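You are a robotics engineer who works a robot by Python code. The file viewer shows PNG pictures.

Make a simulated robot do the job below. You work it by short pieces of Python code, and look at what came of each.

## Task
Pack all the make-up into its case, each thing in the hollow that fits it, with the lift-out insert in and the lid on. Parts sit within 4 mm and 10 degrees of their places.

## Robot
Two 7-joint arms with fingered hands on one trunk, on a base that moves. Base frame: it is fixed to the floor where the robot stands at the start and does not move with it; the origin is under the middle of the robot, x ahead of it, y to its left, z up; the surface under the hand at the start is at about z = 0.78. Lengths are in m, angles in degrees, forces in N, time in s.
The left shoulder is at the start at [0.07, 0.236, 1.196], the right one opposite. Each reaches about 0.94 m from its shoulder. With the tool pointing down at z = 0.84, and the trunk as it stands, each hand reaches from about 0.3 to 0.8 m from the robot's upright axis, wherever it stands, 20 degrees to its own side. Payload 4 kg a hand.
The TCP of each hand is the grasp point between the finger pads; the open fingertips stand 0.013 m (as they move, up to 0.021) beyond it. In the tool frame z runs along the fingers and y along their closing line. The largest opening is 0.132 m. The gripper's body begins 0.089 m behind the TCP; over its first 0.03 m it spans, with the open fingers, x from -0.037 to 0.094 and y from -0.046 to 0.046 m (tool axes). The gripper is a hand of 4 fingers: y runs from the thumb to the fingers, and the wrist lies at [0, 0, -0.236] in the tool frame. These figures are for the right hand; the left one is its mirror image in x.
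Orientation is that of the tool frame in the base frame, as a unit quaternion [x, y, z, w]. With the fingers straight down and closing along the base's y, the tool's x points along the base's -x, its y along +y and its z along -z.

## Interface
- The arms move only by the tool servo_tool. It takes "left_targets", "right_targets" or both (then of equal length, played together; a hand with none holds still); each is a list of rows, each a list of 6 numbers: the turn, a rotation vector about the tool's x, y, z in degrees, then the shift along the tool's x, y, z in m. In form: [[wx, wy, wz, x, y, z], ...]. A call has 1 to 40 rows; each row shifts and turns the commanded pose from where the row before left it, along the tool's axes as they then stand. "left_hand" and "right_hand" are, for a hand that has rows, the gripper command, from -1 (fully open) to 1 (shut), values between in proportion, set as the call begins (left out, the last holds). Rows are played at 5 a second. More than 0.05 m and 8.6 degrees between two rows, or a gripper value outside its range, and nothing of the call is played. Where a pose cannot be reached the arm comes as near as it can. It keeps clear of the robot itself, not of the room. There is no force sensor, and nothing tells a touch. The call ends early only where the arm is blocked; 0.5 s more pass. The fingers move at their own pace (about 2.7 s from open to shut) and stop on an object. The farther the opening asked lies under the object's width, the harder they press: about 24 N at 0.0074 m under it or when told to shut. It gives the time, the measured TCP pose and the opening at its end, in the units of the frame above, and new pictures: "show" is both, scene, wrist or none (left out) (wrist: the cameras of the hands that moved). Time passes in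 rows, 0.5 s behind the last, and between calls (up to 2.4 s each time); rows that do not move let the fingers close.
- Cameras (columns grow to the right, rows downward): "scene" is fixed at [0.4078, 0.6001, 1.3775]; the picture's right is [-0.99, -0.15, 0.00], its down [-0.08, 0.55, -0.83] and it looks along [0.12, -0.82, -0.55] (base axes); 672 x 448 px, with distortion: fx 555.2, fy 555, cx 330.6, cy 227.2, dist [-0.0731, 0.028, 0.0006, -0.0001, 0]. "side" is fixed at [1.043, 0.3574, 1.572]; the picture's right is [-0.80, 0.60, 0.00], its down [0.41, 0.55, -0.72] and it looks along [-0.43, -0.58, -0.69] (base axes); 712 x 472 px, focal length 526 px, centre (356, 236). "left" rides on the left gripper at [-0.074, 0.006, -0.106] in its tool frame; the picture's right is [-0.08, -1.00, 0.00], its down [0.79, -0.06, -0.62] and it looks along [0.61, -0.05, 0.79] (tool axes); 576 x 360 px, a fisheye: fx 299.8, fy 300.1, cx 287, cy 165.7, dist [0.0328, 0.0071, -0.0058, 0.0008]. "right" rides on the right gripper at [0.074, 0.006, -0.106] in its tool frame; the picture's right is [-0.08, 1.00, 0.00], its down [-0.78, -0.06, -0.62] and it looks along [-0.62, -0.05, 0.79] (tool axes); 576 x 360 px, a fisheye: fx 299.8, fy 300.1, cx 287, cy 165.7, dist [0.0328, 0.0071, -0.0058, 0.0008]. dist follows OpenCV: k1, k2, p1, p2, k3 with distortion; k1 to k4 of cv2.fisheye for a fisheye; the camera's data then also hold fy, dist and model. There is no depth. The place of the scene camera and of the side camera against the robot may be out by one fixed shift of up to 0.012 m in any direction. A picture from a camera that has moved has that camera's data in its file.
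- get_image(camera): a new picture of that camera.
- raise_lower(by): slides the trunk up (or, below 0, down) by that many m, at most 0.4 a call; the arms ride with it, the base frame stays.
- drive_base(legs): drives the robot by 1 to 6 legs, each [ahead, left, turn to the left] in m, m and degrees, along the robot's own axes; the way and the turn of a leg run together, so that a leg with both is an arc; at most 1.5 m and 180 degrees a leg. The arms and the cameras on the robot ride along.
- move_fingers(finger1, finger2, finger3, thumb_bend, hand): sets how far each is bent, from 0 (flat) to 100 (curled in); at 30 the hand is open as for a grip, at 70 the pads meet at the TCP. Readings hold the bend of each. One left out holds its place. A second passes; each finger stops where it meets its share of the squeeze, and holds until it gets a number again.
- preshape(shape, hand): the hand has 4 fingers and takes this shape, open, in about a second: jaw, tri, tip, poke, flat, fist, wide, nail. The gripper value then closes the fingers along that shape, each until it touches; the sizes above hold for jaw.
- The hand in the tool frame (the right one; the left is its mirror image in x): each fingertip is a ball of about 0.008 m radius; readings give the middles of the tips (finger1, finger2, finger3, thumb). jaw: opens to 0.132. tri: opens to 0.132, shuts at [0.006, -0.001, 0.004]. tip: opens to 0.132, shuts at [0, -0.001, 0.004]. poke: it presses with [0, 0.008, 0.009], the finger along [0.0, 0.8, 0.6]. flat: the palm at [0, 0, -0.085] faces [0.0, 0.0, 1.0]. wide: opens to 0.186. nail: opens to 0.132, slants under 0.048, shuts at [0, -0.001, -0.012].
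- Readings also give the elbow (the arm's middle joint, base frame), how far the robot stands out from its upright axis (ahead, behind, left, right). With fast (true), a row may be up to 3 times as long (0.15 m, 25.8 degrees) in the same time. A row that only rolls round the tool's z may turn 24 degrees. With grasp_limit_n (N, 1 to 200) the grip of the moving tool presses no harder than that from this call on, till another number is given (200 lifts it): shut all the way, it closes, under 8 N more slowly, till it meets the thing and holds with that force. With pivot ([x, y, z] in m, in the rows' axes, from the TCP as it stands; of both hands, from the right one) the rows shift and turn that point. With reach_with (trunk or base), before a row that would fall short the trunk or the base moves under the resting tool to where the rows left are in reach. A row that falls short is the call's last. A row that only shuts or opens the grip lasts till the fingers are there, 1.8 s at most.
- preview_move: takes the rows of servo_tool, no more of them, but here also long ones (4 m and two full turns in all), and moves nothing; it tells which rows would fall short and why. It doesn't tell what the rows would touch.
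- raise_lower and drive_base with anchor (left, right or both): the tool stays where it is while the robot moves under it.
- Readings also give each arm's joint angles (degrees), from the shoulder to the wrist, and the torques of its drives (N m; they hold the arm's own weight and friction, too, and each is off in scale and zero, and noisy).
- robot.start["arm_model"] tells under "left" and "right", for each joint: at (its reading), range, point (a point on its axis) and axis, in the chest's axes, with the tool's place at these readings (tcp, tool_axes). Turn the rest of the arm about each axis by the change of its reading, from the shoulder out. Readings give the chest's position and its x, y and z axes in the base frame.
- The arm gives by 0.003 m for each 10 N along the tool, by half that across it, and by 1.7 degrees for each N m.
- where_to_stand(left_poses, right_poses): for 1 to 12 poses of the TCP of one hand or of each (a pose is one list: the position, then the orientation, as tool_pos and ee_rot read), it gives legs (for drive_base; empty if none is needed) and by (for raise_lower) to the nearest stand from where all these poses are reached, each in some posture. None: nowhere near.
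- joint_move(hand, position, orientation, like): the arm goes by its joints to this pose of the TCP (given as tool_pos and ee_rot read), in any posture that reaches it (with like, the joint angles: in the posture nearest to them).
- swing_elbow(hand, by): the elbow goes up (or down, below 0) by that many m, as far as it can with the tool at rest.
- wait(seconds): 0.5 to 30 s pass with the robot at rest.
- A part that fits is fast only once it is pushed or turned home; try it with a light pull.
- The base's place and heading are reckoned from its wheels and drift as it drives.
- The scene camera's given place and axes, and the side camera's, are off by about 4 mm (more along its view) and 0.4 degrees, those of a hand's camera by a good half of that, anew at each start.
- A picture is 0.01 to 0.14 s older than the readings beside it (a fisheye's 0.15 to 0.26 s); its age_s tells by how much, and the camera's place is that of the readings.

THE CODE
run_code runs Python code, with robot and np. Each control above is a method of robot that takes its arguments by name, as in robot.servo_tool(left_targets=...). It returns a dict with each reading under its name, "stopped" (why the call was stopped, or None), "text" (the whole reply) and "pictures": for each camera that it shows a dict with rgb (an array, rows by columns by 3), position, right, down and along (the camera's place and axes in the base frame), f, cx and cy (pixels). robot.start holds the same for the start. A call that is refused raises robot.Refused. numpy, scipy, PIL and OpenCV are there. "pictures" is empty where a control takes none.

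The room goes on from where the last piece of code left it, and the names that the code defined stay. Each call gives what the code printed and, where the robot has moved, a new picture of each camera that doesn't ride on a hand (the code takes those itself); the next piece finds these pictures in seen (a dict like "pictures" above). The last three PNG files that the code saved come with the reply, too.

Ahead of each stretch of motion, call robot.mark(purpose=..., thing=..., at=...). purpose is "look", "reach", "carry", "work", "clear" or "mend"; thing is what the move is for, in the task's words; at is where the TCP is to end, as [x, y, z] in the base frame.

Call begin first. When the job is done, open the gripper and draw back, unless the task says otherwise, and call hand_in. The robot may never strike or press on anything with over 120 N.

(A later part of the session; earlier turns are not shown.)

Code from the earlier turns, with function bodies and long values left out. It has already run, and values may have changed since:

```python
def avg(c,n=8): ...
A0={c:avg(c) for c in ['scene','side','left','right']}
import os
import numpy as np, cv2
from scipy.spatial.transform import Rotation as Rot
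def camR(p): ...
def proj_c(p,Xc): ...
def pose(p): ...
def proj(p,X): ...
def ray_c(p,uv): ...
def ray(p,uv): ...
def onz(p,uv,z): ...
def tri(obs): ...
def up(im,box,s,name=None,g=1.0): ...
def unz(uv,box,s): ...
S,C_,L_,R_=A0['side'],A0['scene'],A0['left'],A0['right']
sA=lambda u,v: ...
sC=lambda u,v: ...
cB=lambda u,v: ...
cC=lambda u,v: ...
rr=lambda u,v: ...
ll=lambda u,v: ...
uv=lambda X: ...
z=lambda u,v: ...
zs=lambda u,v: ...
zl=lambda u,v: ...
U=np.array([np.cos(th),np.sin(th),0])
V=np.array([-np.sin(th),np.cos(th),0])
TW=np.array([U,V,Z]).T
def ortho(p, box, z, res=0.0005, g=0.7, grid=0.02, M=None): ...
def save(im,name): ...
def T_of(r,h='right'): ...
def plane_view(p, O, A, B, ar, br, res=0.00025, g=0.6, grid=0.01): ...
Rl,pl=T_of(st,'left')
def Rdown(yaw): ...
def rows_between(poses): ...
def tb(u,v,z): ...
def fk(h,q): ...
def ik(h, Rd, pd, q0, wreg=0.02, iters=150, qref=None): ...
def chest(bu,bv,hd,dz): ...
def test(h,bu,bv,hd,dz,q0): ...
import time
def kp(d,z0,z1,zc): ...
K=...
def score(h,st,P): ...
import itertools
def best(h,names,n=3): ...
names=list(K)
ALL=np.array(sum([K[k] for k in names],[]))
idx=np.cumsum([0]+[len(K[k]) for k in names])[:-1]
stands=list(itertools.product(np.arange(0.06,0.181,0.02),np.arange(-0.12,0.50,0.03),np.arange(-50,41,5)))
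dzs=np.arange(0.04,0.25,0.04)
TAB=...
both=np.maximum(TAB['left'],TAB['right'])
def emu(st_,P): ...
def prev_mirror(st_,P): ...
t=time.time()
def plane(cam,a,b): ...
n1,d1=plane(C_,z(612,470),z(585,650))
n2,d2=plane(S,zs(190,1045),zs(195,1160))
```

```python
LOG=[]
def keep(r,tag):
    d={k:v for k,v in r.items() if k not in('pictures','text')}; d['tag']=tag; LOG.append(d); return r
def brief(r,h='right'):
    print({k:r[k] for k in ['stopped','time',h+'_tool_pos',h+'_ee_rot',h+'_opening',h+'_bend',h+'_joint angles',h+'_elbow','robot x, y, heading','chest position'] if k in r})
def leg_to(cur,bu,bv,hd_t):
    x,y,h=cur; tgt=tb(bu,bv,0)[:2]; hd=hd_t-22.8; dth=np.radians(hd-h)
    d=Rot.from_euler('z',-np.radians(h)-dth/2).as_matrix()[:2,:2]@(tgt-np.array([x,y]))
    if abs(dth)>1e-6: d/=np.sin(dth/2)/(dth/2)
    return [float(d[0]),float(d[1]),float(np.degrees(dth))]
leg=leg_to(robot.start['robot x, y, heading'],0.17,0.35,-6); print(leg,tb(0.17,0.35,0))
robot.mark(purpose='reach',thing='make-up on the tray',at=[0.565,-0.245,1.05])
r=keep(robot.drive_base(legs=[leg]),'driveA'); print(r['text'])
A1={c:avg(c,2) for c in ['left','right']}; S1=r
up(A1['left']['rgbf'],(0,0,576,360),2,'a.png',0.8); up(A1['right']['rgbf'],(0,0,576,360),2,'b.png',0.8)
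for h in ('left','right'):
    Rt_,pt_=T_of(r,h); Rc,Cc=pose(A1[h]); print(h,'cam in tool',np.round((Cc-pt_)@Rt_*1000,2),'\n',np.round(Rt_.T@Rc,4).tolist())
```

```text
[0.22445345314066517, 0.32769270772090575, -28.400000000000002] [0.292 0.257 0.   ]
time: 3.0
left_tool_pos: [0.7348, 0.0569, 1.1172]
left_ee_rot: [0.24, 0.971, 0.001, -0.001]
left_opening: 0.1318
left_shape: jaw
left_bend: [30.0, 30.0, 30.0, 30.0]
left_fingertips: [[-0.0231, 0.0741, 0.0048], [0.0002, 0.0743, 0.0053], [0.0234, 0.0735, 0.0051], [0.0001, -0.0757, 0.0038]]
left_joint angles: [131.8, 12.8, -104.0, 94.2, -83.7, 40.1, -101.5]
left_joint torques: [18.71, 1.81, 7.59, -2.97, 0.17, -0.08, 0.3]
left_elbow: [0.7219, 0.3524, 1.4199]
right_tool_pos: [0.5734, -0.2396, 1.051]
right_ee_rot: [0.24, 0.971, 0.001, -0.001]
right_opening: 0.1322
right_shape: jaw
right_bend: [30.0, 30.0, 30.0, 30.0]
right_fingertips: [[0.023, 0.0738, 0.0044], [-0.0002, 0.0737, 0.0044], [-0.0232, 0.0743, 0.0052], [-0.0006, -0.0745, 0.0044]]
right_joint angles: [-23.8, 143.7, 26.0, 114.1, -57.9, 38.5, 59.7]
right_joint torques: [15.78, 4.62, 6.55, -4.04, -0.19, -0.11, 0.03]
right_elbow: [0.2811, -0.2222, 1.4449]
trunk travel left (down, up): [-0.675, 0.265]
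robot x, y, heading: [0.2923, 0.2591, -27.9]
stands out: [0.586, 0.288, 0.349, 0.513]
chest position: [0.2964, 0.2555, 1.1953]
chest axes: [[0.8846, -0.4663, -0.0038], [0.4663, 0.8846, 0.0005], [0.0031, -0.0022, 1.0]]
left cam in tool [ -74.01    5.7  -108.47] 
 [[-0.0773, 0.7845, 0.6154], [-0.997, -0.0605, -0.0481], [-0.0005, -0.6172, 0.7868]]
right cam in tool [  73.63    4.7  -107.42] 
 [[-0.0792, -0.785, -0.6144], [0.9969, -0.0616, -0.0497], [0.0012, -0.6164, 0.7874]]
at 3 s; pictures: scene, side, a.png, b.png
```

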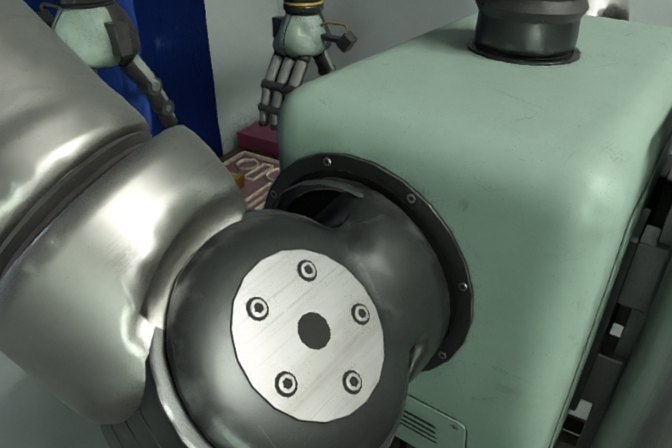

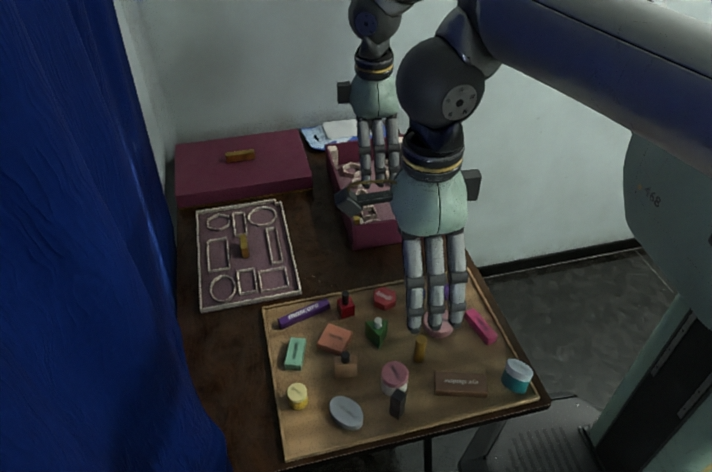

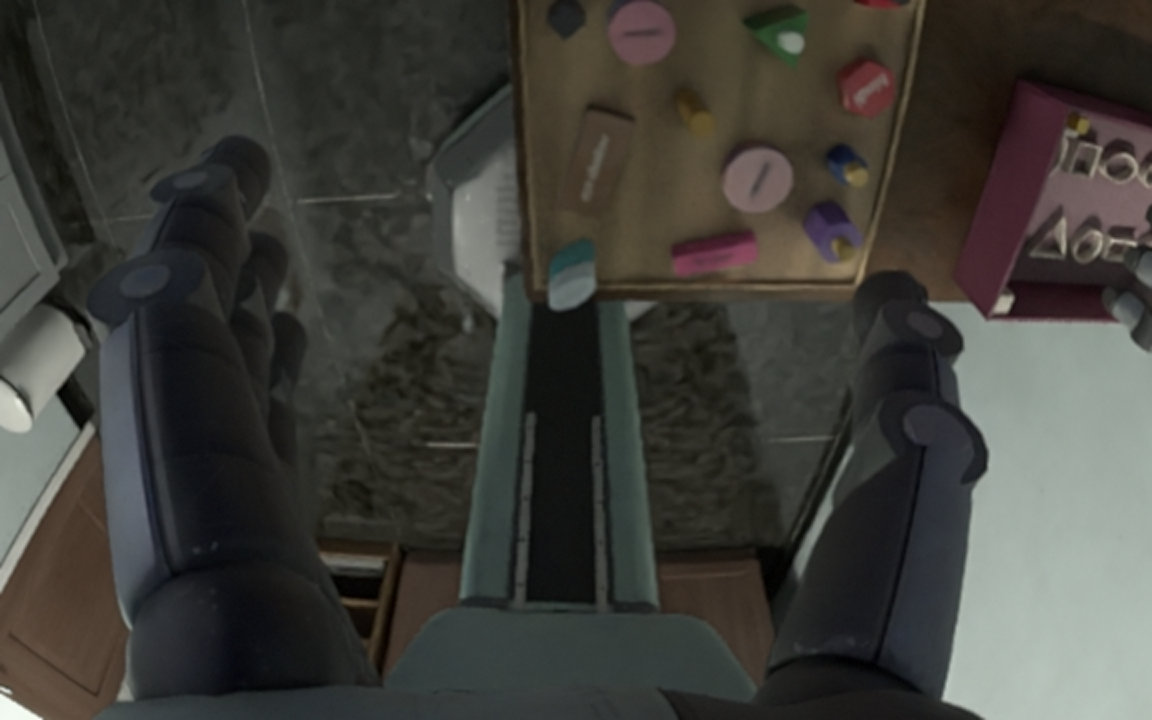

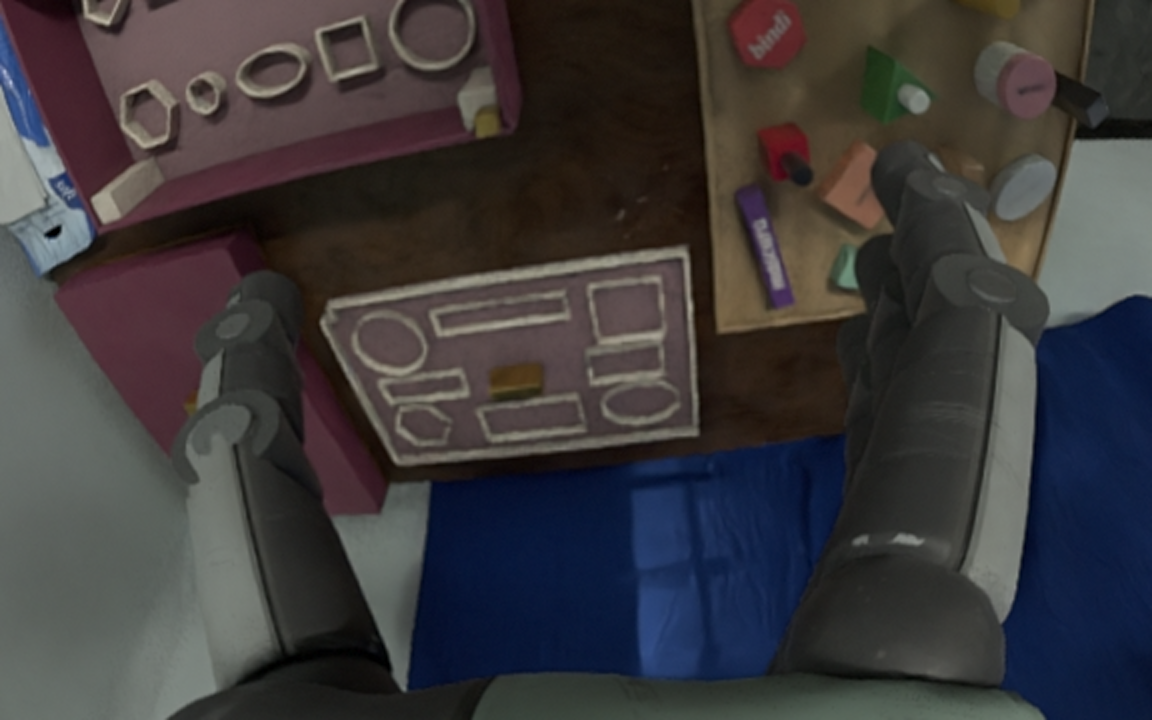

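```python
lib6=r'''
from scipy.spatial.transform import Slerp
def Ryaw(y): return Rdown(y-22.8)     # y: heading of the camera's look in the table frame
def yaw_of(R): return np.degrees(np.arctan2(-R[:,0]@V,-R[:,0]@U))
def interp(a,b,s):
    w=Rot.from_matrix(a[0].T@b[0]).as_rotvec()
    return (a[0]@Rot.from_rotvec(w*s).as_matrix(), a[1]+(b[1]-a[1])*s)
def seg(a,b,step=0.035,astep=8.0,ease=True):
    d=np.linalg.norm(b[1]-a[1]); an=np.degrees(np.linalg.norm(Rot.from_matrix(a[0].T@b[0]).as_rotvec()))
    n=max(1,int(np.ceil(max(d/step,an/astep))))
    if ease and n>=3:
        w=np.r_[0.5,np.ones(n-1),0.5]; s=np.cumsum(w)/w.sum()
    else: s=np.arange(1,n+1)/n
    return [interp(a,b,x) for x in s]
CMD={}
def play(poses,hand=None,h='right',tag='',**kw):
    rows=rows_between([CMD[h]]+poses); out=None
    while rows:
        a={h+'_targets':rows[:40]}; rows=rows[40:]
        if hand is not None: a[h+'_hand']=float(hand)
        out=keep(robot.servo_tool(**a,**kw),tag)
        if out['stopped']: print('STOPPED',out['stopped']); print(out['text']); break
    CMD[h]=poses[-1]; LOG[-1]['cmd']=poses[-1]
    R,p=T_of(out,h)
    print(tag,'t=%.1f'%out['time'],'read-cmd mm',np.round((p-CMD[h][1])@TW*1000,1),'deg',np.round(np.degrees(Rot.from_matrix(CMD[h][0].T@R).as_rotvec()),2),'open',out[h+'_opening'],'q',out[h+'_joint angles'],'chest z',out['chest position'][2])
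    extra=[k for k in out if k not in robot.start]
    if extra: print({k:out[k] for k in extra})
    return out
def check(poses,h='right'):
    rows=rows_between([CMD[h]]+poses)
    t=robot.preview_move(**{h+'_targets':rows[:40]})['text'].split('\n')[0]
    return t
'''
open('lib6.py','w').write(lib6); exec(lib6)
robot.mark(purpose='reach',thing='red nail polish',at=[0.573,-0.24,1.141])
r=keep(robot.raise_lower(by=0.09),'raise'); brief(r); brief(r,'left')
CMD['left']=T_of(r,'left')
tgt=(CMD['left'][0],tb(0.65,0.64,0.97))
ps=seg(CMD['left'],tgt,0.045); tx=check(ps,'left'); print(tx)
if tx.startswith('every'):
    robot.mark(purpose='clear',thing='left hand, out of the way of the make-up',at=[float(x) for x in tgt[1]])
    r=play(ps,h='left',tag='park left')
Rb=np.array(r['chest axes']).T; pb=np.array(r['chest position'])
Rg,pg=Ryaw(82),tb(0.694,0.129,0.95)
q,e,el=ik('right',Rb.T@Rg,Rb.T@(pg-pb),[100,20,-115,90,-65,20,0]); print(q,e,uv(Rb@el+pb))
q1=np.array(r['right_joint angles'])
for s in np.linspace(0,1,11):
    R_k,p_k,P_k,_=fk('right',q1+(q-q1)*s); print(round(s,1),uv(Rb@p_k+pb),uv(Rb@P_k[3]+pb),(Rb@R_k)[:,2])
```

```text
{'stopped': None, 'time': 4.7, 'right_tool_pos': [0.5731, -0.2412, 1.1399], 'right_ee_rot': [0.241, 0.971, 0.002, -0.001], 'right_opening': 0.1322, 'right_bend': [30.0, 30.0, 30.0, 30.0], 'right_joint angles': [-23.9, 143.7, 25.9, 114.1, -57.8, 38.4, 59.7], 'right_elbow': [0.28, -0.2225, 1.5362], 'robot x, y, heading': [0.2922, 0.2591, -27.9], 'chest position': [0.2955, 0.254, 1.2852]}
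{'stopped': None, 'time': 4.7, 'left_tool_pos': [0.7355, 0.0553, 1.2069], 'left_ee_rot': [0.24, 0.971, 0.001, -0.001], 'left_opening': 0.1318, 'left_bend': [30.0, 30.0, 30.0, 30.0], 'left_joint angles': [131.7, 12.8, -104.0, 94.3, -83.6, 40.1, -101.4], 'left_elbow': [0.7191, 0.3518, 1.5127], 'robot x, y, heading': [0.2922, 0.2591, -27.9], 'chest position': [0.2955, 0.254, 1.2852]}
every row is in reach
park left t=7.8 read-cmd mm [-2.7 -0.4  2.2] deg [0. 0. 0.] open 0.1318 q [123.7, 57.4, -133.6, 119.1, -69.2, 8.4, -123.5] chest z 1.2848
{"left joints allow a turn about the tool's z of": [50.0, -290.0]}
[ 105.41    30.727 -117.203   97.479  -69.263   10.696  -21.457] 2.482534153247273e-16 [[ 0.509 -0.068  1.355]]
0.0 [[0.616 0.003 1.143]] [[ 0.343 -0.094  1.538]] [ 0.    -0.002 -1.   ]
0.1 [[ 0.603 -0.09   1.157]] [[ 0.272 -0.145  1.515]] [ 0.139  0.012 -0.99 ]
0.2 [[ 0.579 -0.147  1.134]] [[ 0.217 -0.187  1.465]] [ 0.259  0.065 -0.964]
0.3 [[ 0.566 -0.161  1.086]] [[ 0.191 -0.217  1.399]] [ 0.357  0.155 -0.921]
0.4 [[ 0.573 -0.132  1.03 ]] [[ 0.195 -0.233  1.33 ]] [ 0.417  0.271 -0.868]
0.5 [[ 0.594 -0.07   0.984]] [[ 0.23  -0.236  1.271]] [ 0.423  0.393 -0.816]
0.6 [[0.618 0.008 0.954]] [[ 0.288 -0.226  1.233]] [ 0.368  0.491 -0.79 ]
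0.7 [[0.636 0.083 0.939]] [[ 0.357 -0.202  1.224]] [ 0.262  0.527 -0.808]
0.8 [[0.648 0.136 0.932]] [[ 0.424 -0.167  1.245]] [ 0.14   0.466 -0.874]
0.9 [[0.664 0.153 0.932]] [[ 0.478 -0.122  1.291]] [ 0.042  0.288 -0.957]
1.0 [[0.694 0.129 0.95 ]] [[ 0.509 -0.068  1.355]] [-0.  0. -1.]
at 8 s; pictures: scene, side
```

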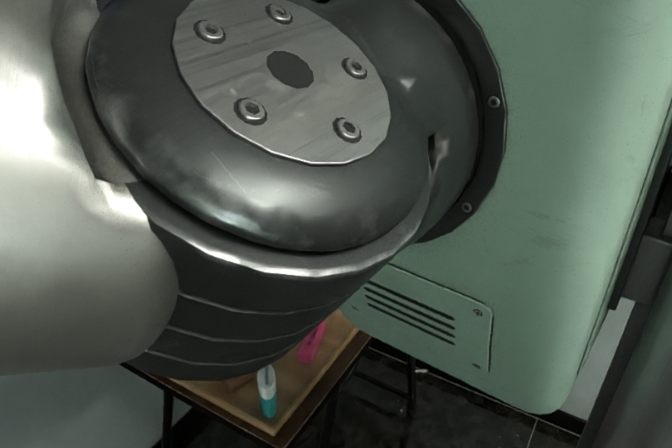

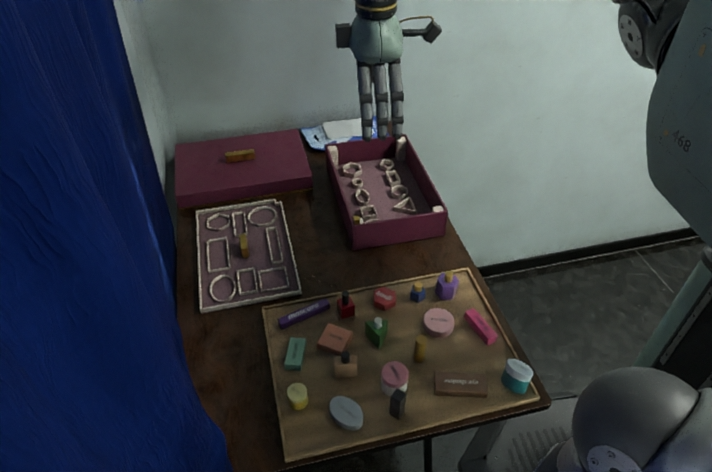

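```python
PICS={}
def snap(name,n=2,c='right'):
    p=avg(c,n); p['read']=dict(LOG[-1]); p['cmd']=CMD.get(c); PICS[name]=p
    Rt_,pt_=T_of(LOG[-1],c); Rc,Cc=pose(p)
    msg='cam in read tool %s'%np.round((Cc-pt_)@Rt_*1000,1)
    if p['cmd'] is not None: msg+=' in cmd tool %s rot %s'%(np.round((Cc-p['cmd'][1])@p['cmd'][0]*1000,1),np.round(np.degrees(Rot.from_matrix(p['cmd'][0].T@Rc@RC0.T).as_rotvec()),2))
    print(name,msg); return p
RC0=camR({'right':[-0.0785,0.9969,0],'down':[-0.785,-0.062,-0.6164],'along':[-0.6145,-0.048,0.7874]})
PICS['r0']=A0['right'];PICS['l0']=A0['left'];PICS['r1']=A1['right'];PICS['l1']=A1['left']
snap('r2')
Rg,pg=Ryaw(82),tb(0.694,0.129,0.98)
q,e,el=ik('right',Rb.T@Rg,Rb.T@(pg-pb),q)
robot.mark(purpose='reach',thing='red nail polish',at=[float(x) for x in pg])
r=keep(robot.joint_move(hand='right',position=[float(x) for x in pg],orientation=[float(x) for x in Rot.from_matrix(Rg).as_quat()],like=[float(x) for x in q]),'jm'); print(r['text'])
CMD['right']=(Rg,pg)
p=snap('r3'); up(p['rgbf'],(0,0,576,360),2.5,'a.png',0.8)
import shutil; print(shutil.which('gcc'),shutil.which('cc'),os.cpu_count())
try:
    import numba; print('numba')
except Exception as e: print(e)
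```

```text
r2 cam in read tool [  73.1    5.7 -108.4]
time: 13.9
left_tool_pos: [0.8457, 0.3398, 0.9737]
left_ee_rot: [0.24, 0.971, 0.0, -0.001]
left_opening: 0.1318
left_shape: jaw
left_bend: [30.0, 30.0, 30.0, 30.0]
left_fingertips: [[-0.0231, 0.0741, 0.0048], [0.0002, 0.0743, 0.0053], [0.0234, 0.0735, 0.0051], [0.0001, -0.0757, 0.0038]]
left_joint angles: [124.1, 57.5, -133.5, 119.2, -69.5, 8.6, -123.5]
left_joint torques: [15.68, -6.6, 8.15, 0.59, 0.15, -0.16, 0.22]
left_elbow: [0.7568, 0.5957, 1.3804]
right_tool_pos: [0.6891, -0.15, 0.9793]
right_ee_rot: [-0.496, 0.869, 0.0, 0.0]
right_opening: 0.1322
right_shape: jaw
right_bend: [30.0, 30.0, 30.0, 30.0]
right_fingertips: [[0.023, 0.0738, 0.0044], [-0.0002, 0.0737, 0.0044], [-0.0232, 0.0743, 0.0052], [-0.0006, -0.0745, 0.0044]]
right_joint angles: [108.9, 31.7, -115.9, 99.9, -71.8, 12.9, -20.5]
right_joint torques: [22.7, -1.93, 9.77, -0.87, -0.14, -0.18, 0.05]
right_elbow: [0.4354, -0.2619, 1.3716]
trunk travel left (down, up): [-0.765, 0.175]
robot x, y, heading: [0.2923, 0.2591, -27.9]
stands out: [0.628, 0.288, 0.6, 0.472]
chest position: [0.2976, 0.2576, 1.2839]
chest axes: [[0.8845, -0.4665, -0.0036], [0.4665, 0.8845, -0.0006], [0.0035, -0.0011, 1.0]]
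r3 cam in read tool [  74.3    5.8 -106.5] in cmd tool [  74.6    6.1 -105.8] rot [ 0.    0.09 -0.23]
None None 2
No module named 'numba'
at 14 s; pictures: scene, side, a.png
```

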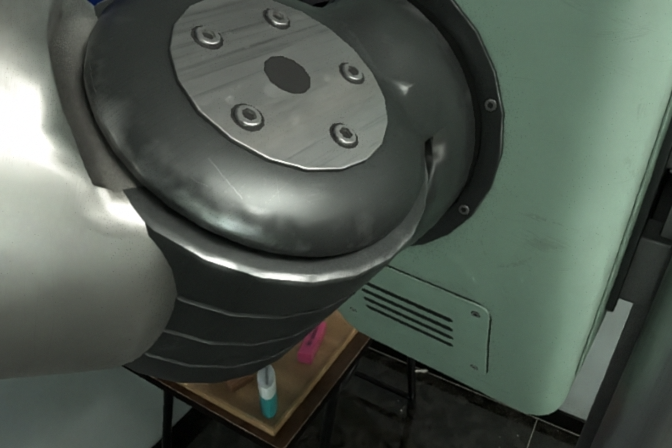

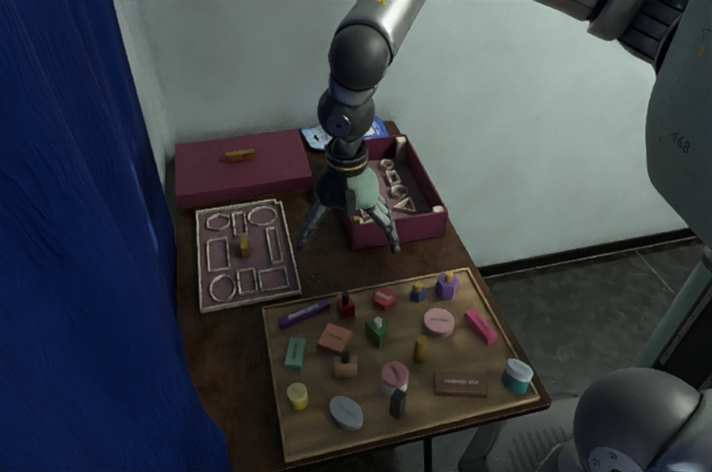

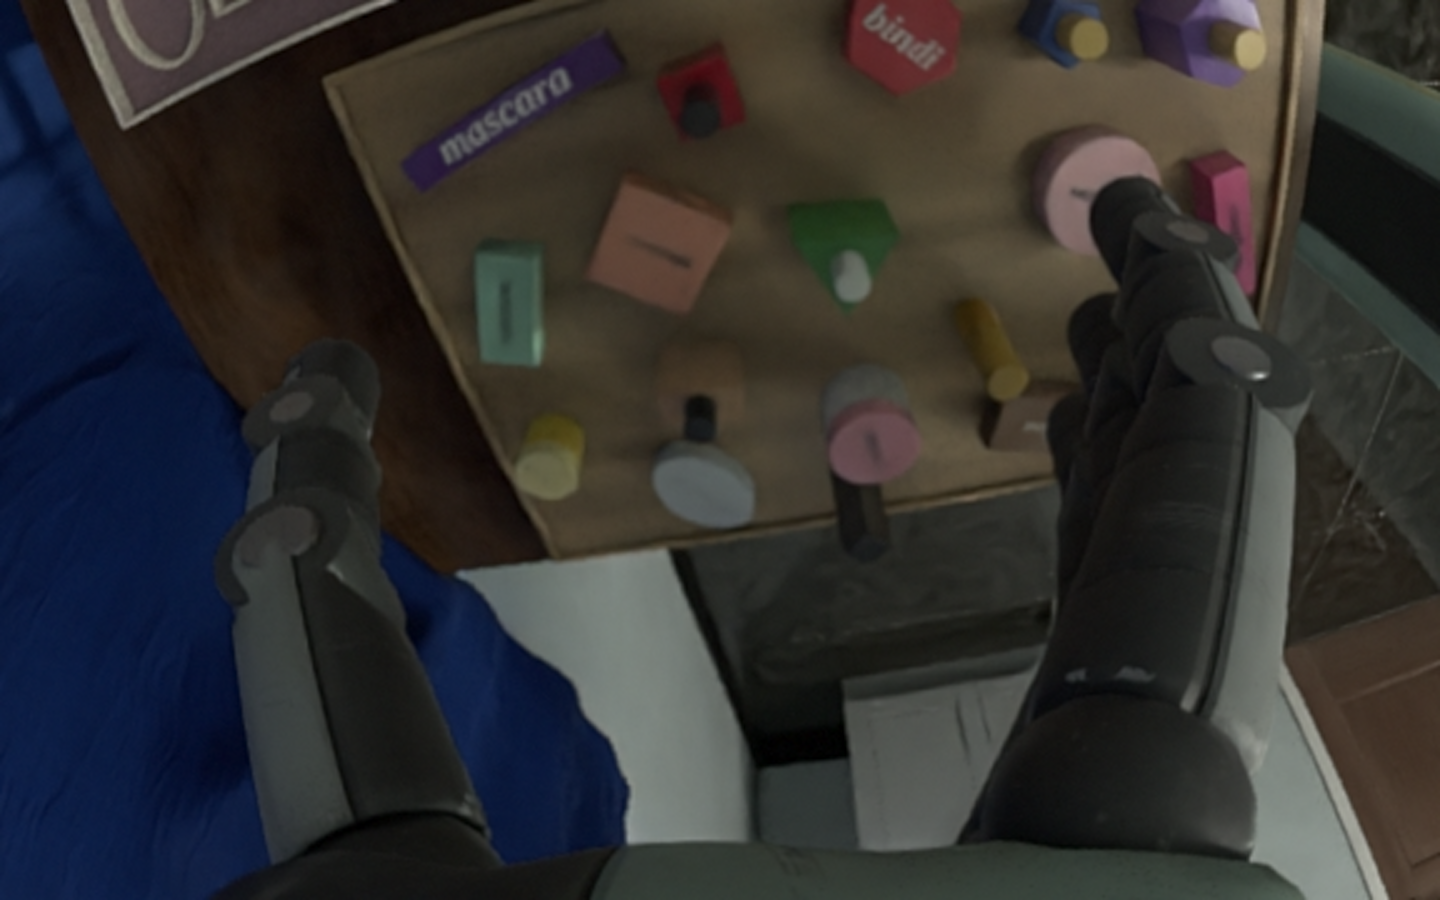

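```python
lib7=r'''
from scipy.ndimage import map_coordinates, gaussian_filter
P={}; OBJ={}; CAM={}
def rot2(a): a=np.radians(a); return np.array([[np.cos(a),-np.sin(a)],[np.sin(a),np.cos(a)]])
def o_rect(a,b): return np.array([[a,b],[-a,b],[-a,-b],[a,-b]])/2.
def o_ngon(n,R,a0=0): t=np.radians(a0)+np.arange(n)*2*np.pi/n; return R*np.c_[np.cos(t),np.sin(t)]
def o_ell(a,b,n=48): t=np.arange(n)*2*np.pi/n; return np.c_[a*np.cos(t),b*np.sin(t)]/2.
def enorm(o):
    e=np.roll(o,-1,0)-o; n=np.c_[e[:,1],-e[:,0]]; return n/np.linalg.norm(n,axis=1,keepdims=True)
def offset(o,d):
    n=enorm(o); m=np.roll(n,1,0); return o+d*(n+m)/(1+(n*m).sum(1))[:,None]
def part(o,z0,z1,inner=None,edges='tbv',tag=''): return dict(o=o,z0=z0,z1=z1,inner=inner,edges=edges,tag=tag)
def opose(n):
    R=(Rot.from_rotvec(np.radians([P.get(n+'.rx',0),P.get(n+'.ry',0),0]))*Rot.from_euler('z',P[n+'.yaw'],degrees=True)).as_matrix()
    return R,np.array([P[n+'.x'],P[n+'.y'],P[OBJ[n].get('zp',n+'.z')]+P.get(n+'.dz',0)])
def addobj(n,fn,par,zp=None,shape=None):
    for k,v in par.items(): P[n+'.'+k]=float(v)
    OBJ[n]=dict(fn=fn,shape=shape or n)
    if zp: OBJ[n]['zp']=zp
def parts(n):
    s=OBJ[n]['shape']; return OBJ[n]['fn'](lambda k:P[k] if '.' in k else P[s+'.'+k])
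def loops(n):
    out=[]
    for pt in parts(n):
        out.append((pt['o'],pt,1))
        if pt['inner'] is not None: out.append((pt['inner'],pt,-1))
    return out
def samples(n,Cl,ds):
    # rows: loop, i, j, s, height fraction, vertical?
    S=[]
    for li,(o,pt,sg) in enumerate(loops(n)):
        N=len(o); sm=N>12; nn=enorm(o)*sg; face=((Cl[:2]-o)*nn).sum(1)>0; L=np.linalg.norm(np.roll(o,-1,0)-o,axis=1)
        ed=pt['edges']
        if sm:
            k=max(1,int(round(ds/L.mean()))); ii=np.arange(0,N,k)
            for i in ii:
                if 't' in ed: S.append((li,i,(i+1)%N,0.5,1,0))
                if 'b' in ed and face[i]: S.append((li,i,(i+1)%N,0.5,0,0))
        else:
            for i in range(N):
                m=max(2,int(L[i]/ds)); mg=min(0.25,0.7*ds/L[i])
                for s in np.linspace(mg,1-mg,m):
                    if 't' in ed: S.append((li,i,(i+1)%N,s,1,0))
                    if 'b' in ed and face[i]: S.append((li,i,(i+1)%N,s,0,0))
        H=pt['z1']-pt['z0']
        if 'v' in ed and H>1.5*ds:
            for i in range(N):
                f0,f1=face[i-1],face[i]
                if (sg>0 and f0!=f1) or (not sm and N<7 and f0 and f1 and 'V' in ed):
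                    mg=min(0.3,ds/H)
                    for h in np.linspace(mg,1-mg,max(2,int(H/ds))): S.append((li,i,i,0,h,1))
    return np.array(S,float).reshape(-1,6)
def spts(n,S,tang=False):
    lp=loops(n); O=np.vstack([l[0] for l in lp]); off=np.cumsum([0]+[len(l[0]) for l in lp])[:-1]
    li=S[:,0].astype(int); a=O[off[li]+S[:,1].astype(int)]; b=O[off[li]+S[:,2].astype(int)]
    z0=np.array([l[1]['z0'] for l in lp])[li]; z1=np.array([l[1]['z1'] for l in lp])[li]
    X=np.c_[a+(b-a)*S[:,3:4],z0+(z1-z0)*S[:,4]]; R,t=opose(n)
    if not tang: return X@R.T+t
    T=np.c_[b-a,S[:,5]]; T/=np.linalg.norm(T,axis=1,keepdims=True)
    return X@R.T+t,T@R.T
def clip(o,C,D,z0=None,z1=None,sh=0.0):
    n=enorm(o); d=(n*o).sum(1)-sh; N=np.c_[n,np.zeros(len(n))]
    if z0 is not None: N=np.vstack([N,[0,0,1],[0,0,-1]]); d=np.r_[d,z1-sh,-z0-sh]
    den=D@N.T; den=np.where(np.abs(den)<1e-12,1e-12,den); t=(d-N@C)/den
    return np.where(den<0,t,-np.inf).max(1),np.where(den>0,t,np.inf).min(1)
def occluded(C,X,names,sh=0.0004):
    occ=np.zeros(len(X),bool); D=X-C; Dn=D/np.linalg.norm(D,axis=1,keepdims=True)
    for n in names:
        R,t=opose(n); Cl=(C-t)@R; Dl=D@R; Dln=Dn@R
        for pt in parts(n):
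            c=np.r_[pt['o'].mean(0),(pt['z0']+pt['z1'])/2]; rad=np.hypot(np.linalg.norm(pt['o']-c[:2],axis=1).max(),(pt['z1']-pt['z0'])/2)
            k=np.where((np.linalg.norm(np.cross(Dln,c-Cl),axis=1)<rad)&~occ)[0]
            if not len(k): continue
            a,b=clip(pt['o'],Cl,Dl[k],pt['z0'],pt['z1'],sh); b=np.minimum(b,1.0); a=np.maximum(a,0); hit=a<b
            if pt['inner'] is not None:
                ai,bi=clip(pt['inner'],Cl,Dl[k],sh=-sh); hit&=~((ai<=a)&(bi>=b))
            occ[k[hit]]=True
    return occ
def addcam(name,p,scene,stand,he,mask=None,sig=(0.001,0.15),w=1.0):
    R,C=camR(p),np.array(p['position'],float)
    c={k:p[k] for k in ('f','fy','cx','cy','dist','model') if k in p}
    c['R0'],c['C0']=TW.T@R,TW.T@C
    c.update(rgbf=p['rgbf'],scene=list(scene),stand=stand,he=he,mask=mask,sig=sig,w=w)
    g=(np.clip(p['rgbf'],0,255)/255.)
    c['img']=gaussian_filter(g,(0.6,0.6,0)).astype(np.float32)
    for k in range(6): P.setdefault('he_%s.%d'%(he,k),0.0)
    for k in range(3): P.setdefault('st_%s.%d'%(stand,k),0.0)
    c['R'],c['C']=campred(c); CAM[name]=c; return c
def campred(c):
    h=np.array([P['he_%s.%d'%(c['he'],k)] for k in range(6)]); s=[P['st_%s.%d'%(c['stand'],k)] for k in range(3)]
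    R=c['R0']@Rot.from_rotvec(np.radians(h[3:])).as_matrix(); C=c['C0']+c['R0']@h[:3]
    Rz=Rot.from_euler('z',s[2],degrees=True).as_matrix(); c0=np.array([0.6,0,0])
    return Rz@R,Rz@(C-c0)+c0+np.array([s[0],s[1],0])
def visible(c,n,dpx=4.0):
    R,t=opose(n); dist=np.linalg.norm(t-c['C']); ds=dpx*dist/c['f']
    S=samples(n,(c['C']-t)@R,ds)
    X,T=spts(n,S,True); q=proj(c,X); H,W=c['img'].shape[:2]
    ok=(q[:,0]>4)&(q[:,0]<W-5)&(q[:,1]>4)&(q[:,1]<H-5)&(((X-c['C'])@c['R'])[:,2]>0.02)
    if c['mask'] is not None: ok[ok]&=~c['mask'][q[ok,1].astype(int),q[ok,0].astype(int)]
    if ok.any(): ok[ok]&=~occluded(c['C'],X[ok],c['scene'])
    S,X,T,q=S[ok],X[ok],T[ok],q[ok]
    if not len(S): return S,X,q,q
    t2=proj(c,X+T*1e-4)-q; ln=np.linalg.norm(t2,axis=1); t2/=ln[:,None]+1e-12
    ok=ln>0.2*1e-4*c['f']/dist
    return S[ok],X[ok],q[ok],t2[ok]
def measure(c,n,win,thr=0.012,dpx=4.0):
    S,X,q,t2=visible(c,n,dpx)
    if len(S)<3: return None
    nn=np.c_[-t2[:,1],t2[:,0]]; ss=np.arange(-win-1,win+1.01,0.25); ts=np.array([-1.2,0,1.2])
    G=q[:,None,None,:]+ss[None,:,None,None]*nn[:,None,None,:]+ts[None,None,:,None]*t2[:,None,None,:]
    pr=np.stack([map_coordinates(c['img'][...,k],[G[...,1],G[...,0]],order=1,mode='nearest') for k in range(3)],-1).mean(2)
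    g=np.linalg.norm(pr[:,4:]-pr[:,:-4],axis=2)/np.sqrt(3); s2=ss[2:-2]
    from scipy.ndimage import gaussian_filter1d
    g=gaussian_filter1d(g,1.2,axis=1)
    pk=np.zeros_like(g,bool); pk[:,1:-1]=(g[:,1:-1]>=g[:,:-2])&(g[:,1:-1]>g[:,2:])
    sc=np.where(pk&(g>thr),np.sqrt(g)*np.exp(-0.5*(s2/(0.8*win))**2),0); j=sc.argmax(1); ar=np.arange(len(j)); ok=sc[ar,j]>0
    j=np.clip(j,1,g.shape[1]-2); a,b,d=g[ar,j-1],g[ar,j],g[ar,j+1]
    s=s2[j]+0.25*np.clip(0.5*(a-d)/(a-2*b+d-1e-12),-1,1)
    if ok.sum()<3: return None
    return dict(S=S[ok],m=(q+nn*s[:,None])[ok],n=nn[ok],w=np.clip(b[ok]/0.04,0.3,1),tot=len(S))
def pstep(k): return 0.02 if k.split('.')[-1] in ('yaw','rx','ry','3','4','5') or k.split('.')[-1].startswith('ang') or (k.startswith('st_') and k.endswith('.2')) else 2e-5
def solve(pairs,free,fcams,wins=(4,3,2,1.5),prior=None,verbose=True,sigpx=0.6,thr=0.012,dpx=4.0,inner=2):
    free=list(free); fi={k:i for i,k in enumerate(free)}; ci={c:len(free)+6*i for i,c in enumerate(fcams)}; NP=len(free)+6*len(fcams)
    P0=dict(P); prior=prior or {}
    for win in wins:
        M={}
        for cn,n in pairs:
            m=measure(CAM[cn],n,win,thr,dpx)
            if m: M.setdefault(n,[]).append((cn,m))
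        for it in range(inner):
            H=np.zeros((NP,NP)); b=np.zeros(NP); stats={}
            for n,lst in M.items():
                Sall=np.vstack([m['S'] for _,m in lst]); X=spts(n,Sall); ks=[]; dX=[]
                for k in free:
                    pre=k.split('.')[0]
                    if pre in (n,OBJ[n]['shape'],'g') or k==OBJ[n].get('zp') or pre in OBJ[n].get('dep',()):
                        h=pstep(k); P[k]+=h; d=(spts(n,Sall)-X)/h; P[k]-=h
                        if np.abs(d).max()>1e-9: ks.append(fi[k]); dX.append(d)
                o=0
                for cn,m in lst:
                    c=CAM[cn]; N=len(m['S']); x=X[o:o+N]; q=proj(c,x); r=((q-m['m'])*m['n']).sum(1)
                    g=np.stack([((proj(c,x+e*1e-5)-q)*m['n']).sum(1)/1e-5 for e in np.eye(3)],1)
                    J=[(d[o:o+N]*g).sum(1) for d in dX]; ix=list(ks); o+=N
                    if cn in ci: J+=list(-g.T)+list(-np.cross(x-c['C'],g).T*np.pi/180); ix+=list(range(ci[cn],ci[cn]+6))
                    w=c['w']*m['w']/(1+(r/(0.35*win))**2)/sigpx**2
                    stats[(cn,n)]=(N,m['tot'],float(np.median(np.abs(r))))
                    if J: J=np.array(J).T; H[np.ix_(ix,ix)]+=J.T@(J*w[:,None]); b[ix]+=J.T@(w*r)
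            for cn in fcams:
                c=CAM[cn]
                def res():
                    R,C=campred(c); return np.r_[(c['C']-C)/c['sig'][0],np.degrees(Rot.from_matrix(c['R']@R.T).as_rotvec())/c['sig'][1]]
                r=res(); J=[np.diag([1/c['sig'][0]]*3+[1/c['sig'][1]]*3)]; ix=list(range(ci[cn],ci[cn]+6))
                for k in free:
                    if k.split('.')[0] in ('he_'+c['he'],'st_'+c['stand']):
                        h=pstep(k); P[k]+=h; J.append(((res()-r)/h)[:,None]); P[k]-=h; ix.append(fi[k])
                J=np.hstack(J); H[np.ix_(ix,ix)]+=J.T@J; b[ix]+=J.T@r
            for k in free:
                ang=pstep(k)>1e-3
                if k in prior: mu,s=prior[k]
                elif k.startswith('he_'): mu,s=0,(0.25 if ang else 0.002)
                elif k.startswith('st_'): mu,s=0,(0.6 if ang else 0.008)
                else: mu,s=P0[k],(10 if ang else 0.004)
                H[fi[k],fi[k]]+=1/s**2; b[fi[k]]+=(P[k]-mu)/s**2
            d=-np.linalg.solve(H,b)
            for k in free: P[k]+=d[fi[k]]
            for cn in fcams:
                c=CAM[cn]; e=d[ci[cn]:ci[cn]+6]; c['C']=c['C']+e[:3]; c['R']=Rot.from_rotvec(np.radians(e[3:])).as_matrix()@c['R']
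    sd=np.sqrt(np.diag(np.linalg.inv(H)))
    if verbose:
        for cn in fcams:
            c=CAM[cn]; R,C=campred(c); ss=[v for k,v in stats.items() if k[0]==cn]
            print(cn,'dC mm',np.round((c['C']-C)*1000,1),'dR',np.round(np.degrees(Rot.from_matrix(c['R']@R.T).as_rotvec()),2),'n',sum(s[0] for s in ss),'med',np.round(np.mean([s[2] for s in ss]),2) if ss else None)
    return stats,{k:sd[fi[k]] for k in free}
def overlay(cn,names=None,box=None,s=4,g=0.7,dpx=2.5,pad=15,maxw=1400,maxh=900):
    c=CAM[cn]; names=names or c['scene']; Q=np.vstack([visible(c,n,dpx)[2].reshape(-1,2) for n in names]); H,W=c['img'].shape[:2]
    if box is None:
        if not len(Q): return np.zeros((50,50,3),np.uint8)
        box=(max(0,int(Q[:,0].min())-pad),max(0,int(Q[:,1].min())-pad),min(W,int(Q[:,0].max())+pad),min(H,int(Q[:,1].max())+pad))
    s=min(s,maxw/(box[2]-box[0]),maxh/(box[3]-box[1]))
    im=up(c['rgbf'],box,s,g=g)
    for q in (Q-np.array(box[:2])+0.5)*s-0.5: cv2.circle(im,(int(round(q[0]*16)),int(round(q[1]*16))),14,(0,255,60),-1,cv2.LINE_AA,4)
    return im
def tile(ims,W=1500):
    rows=[[]]
    for im in ims:
        if rows[-1] and sum(i.shape[1] for i in rows[-1])+im.shape[1]>W: rows.append([])
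        rows[-1].append(im)
    Wm=max(sum(i.shape[1] for i in r) for r in rows); out=[]
    for r in rows:
        h=max(i.shape[0] for i in r); a=np.zeros((h,Wm,3),np.uint8); x=0
        for i in r: a[:i.shape[0],x:x+i.shape[1]]=i; x+=i.shape[1]
        out.append(a)
    return np.vstack(out)
def show(n):
    print(n,{k.split('.')[1]:round(v*(1 if pstep(k)>1e-3 else 1000),1) for k,v in P.items() if k.split('.')[0]==n})
'''
open('lib7.py','w').write(lib7); exec(lib7)
b=(0.44,0.86,0.08,0.39)
save(np.hstack([ortho(PICS['r3'],b,0.804,res=0.00045),ortho(PICS['l1'],b,0.804,res=0.00045)]),'a.png')
save(np.hstack([ortho(PICS['r3'],b,0.822,res=0.00045),ortho(PICS['r2'],b,0.822,res=0.00045)]),'b.png')
b=(0.42,0.66,-0.35,-0.01)
save(np.vstack([np.hstack([ortho(PICS['r1'],b,0.797),ortho(PICS['r2'],b,0.797)]),np.hstack([ortho(PICS['r1'],b,0.853),ortho(PICS['l1'],b,0.853)])]),'c.png')
```

```text
at 14 s; pictures: a.png, b.png, c.png
```

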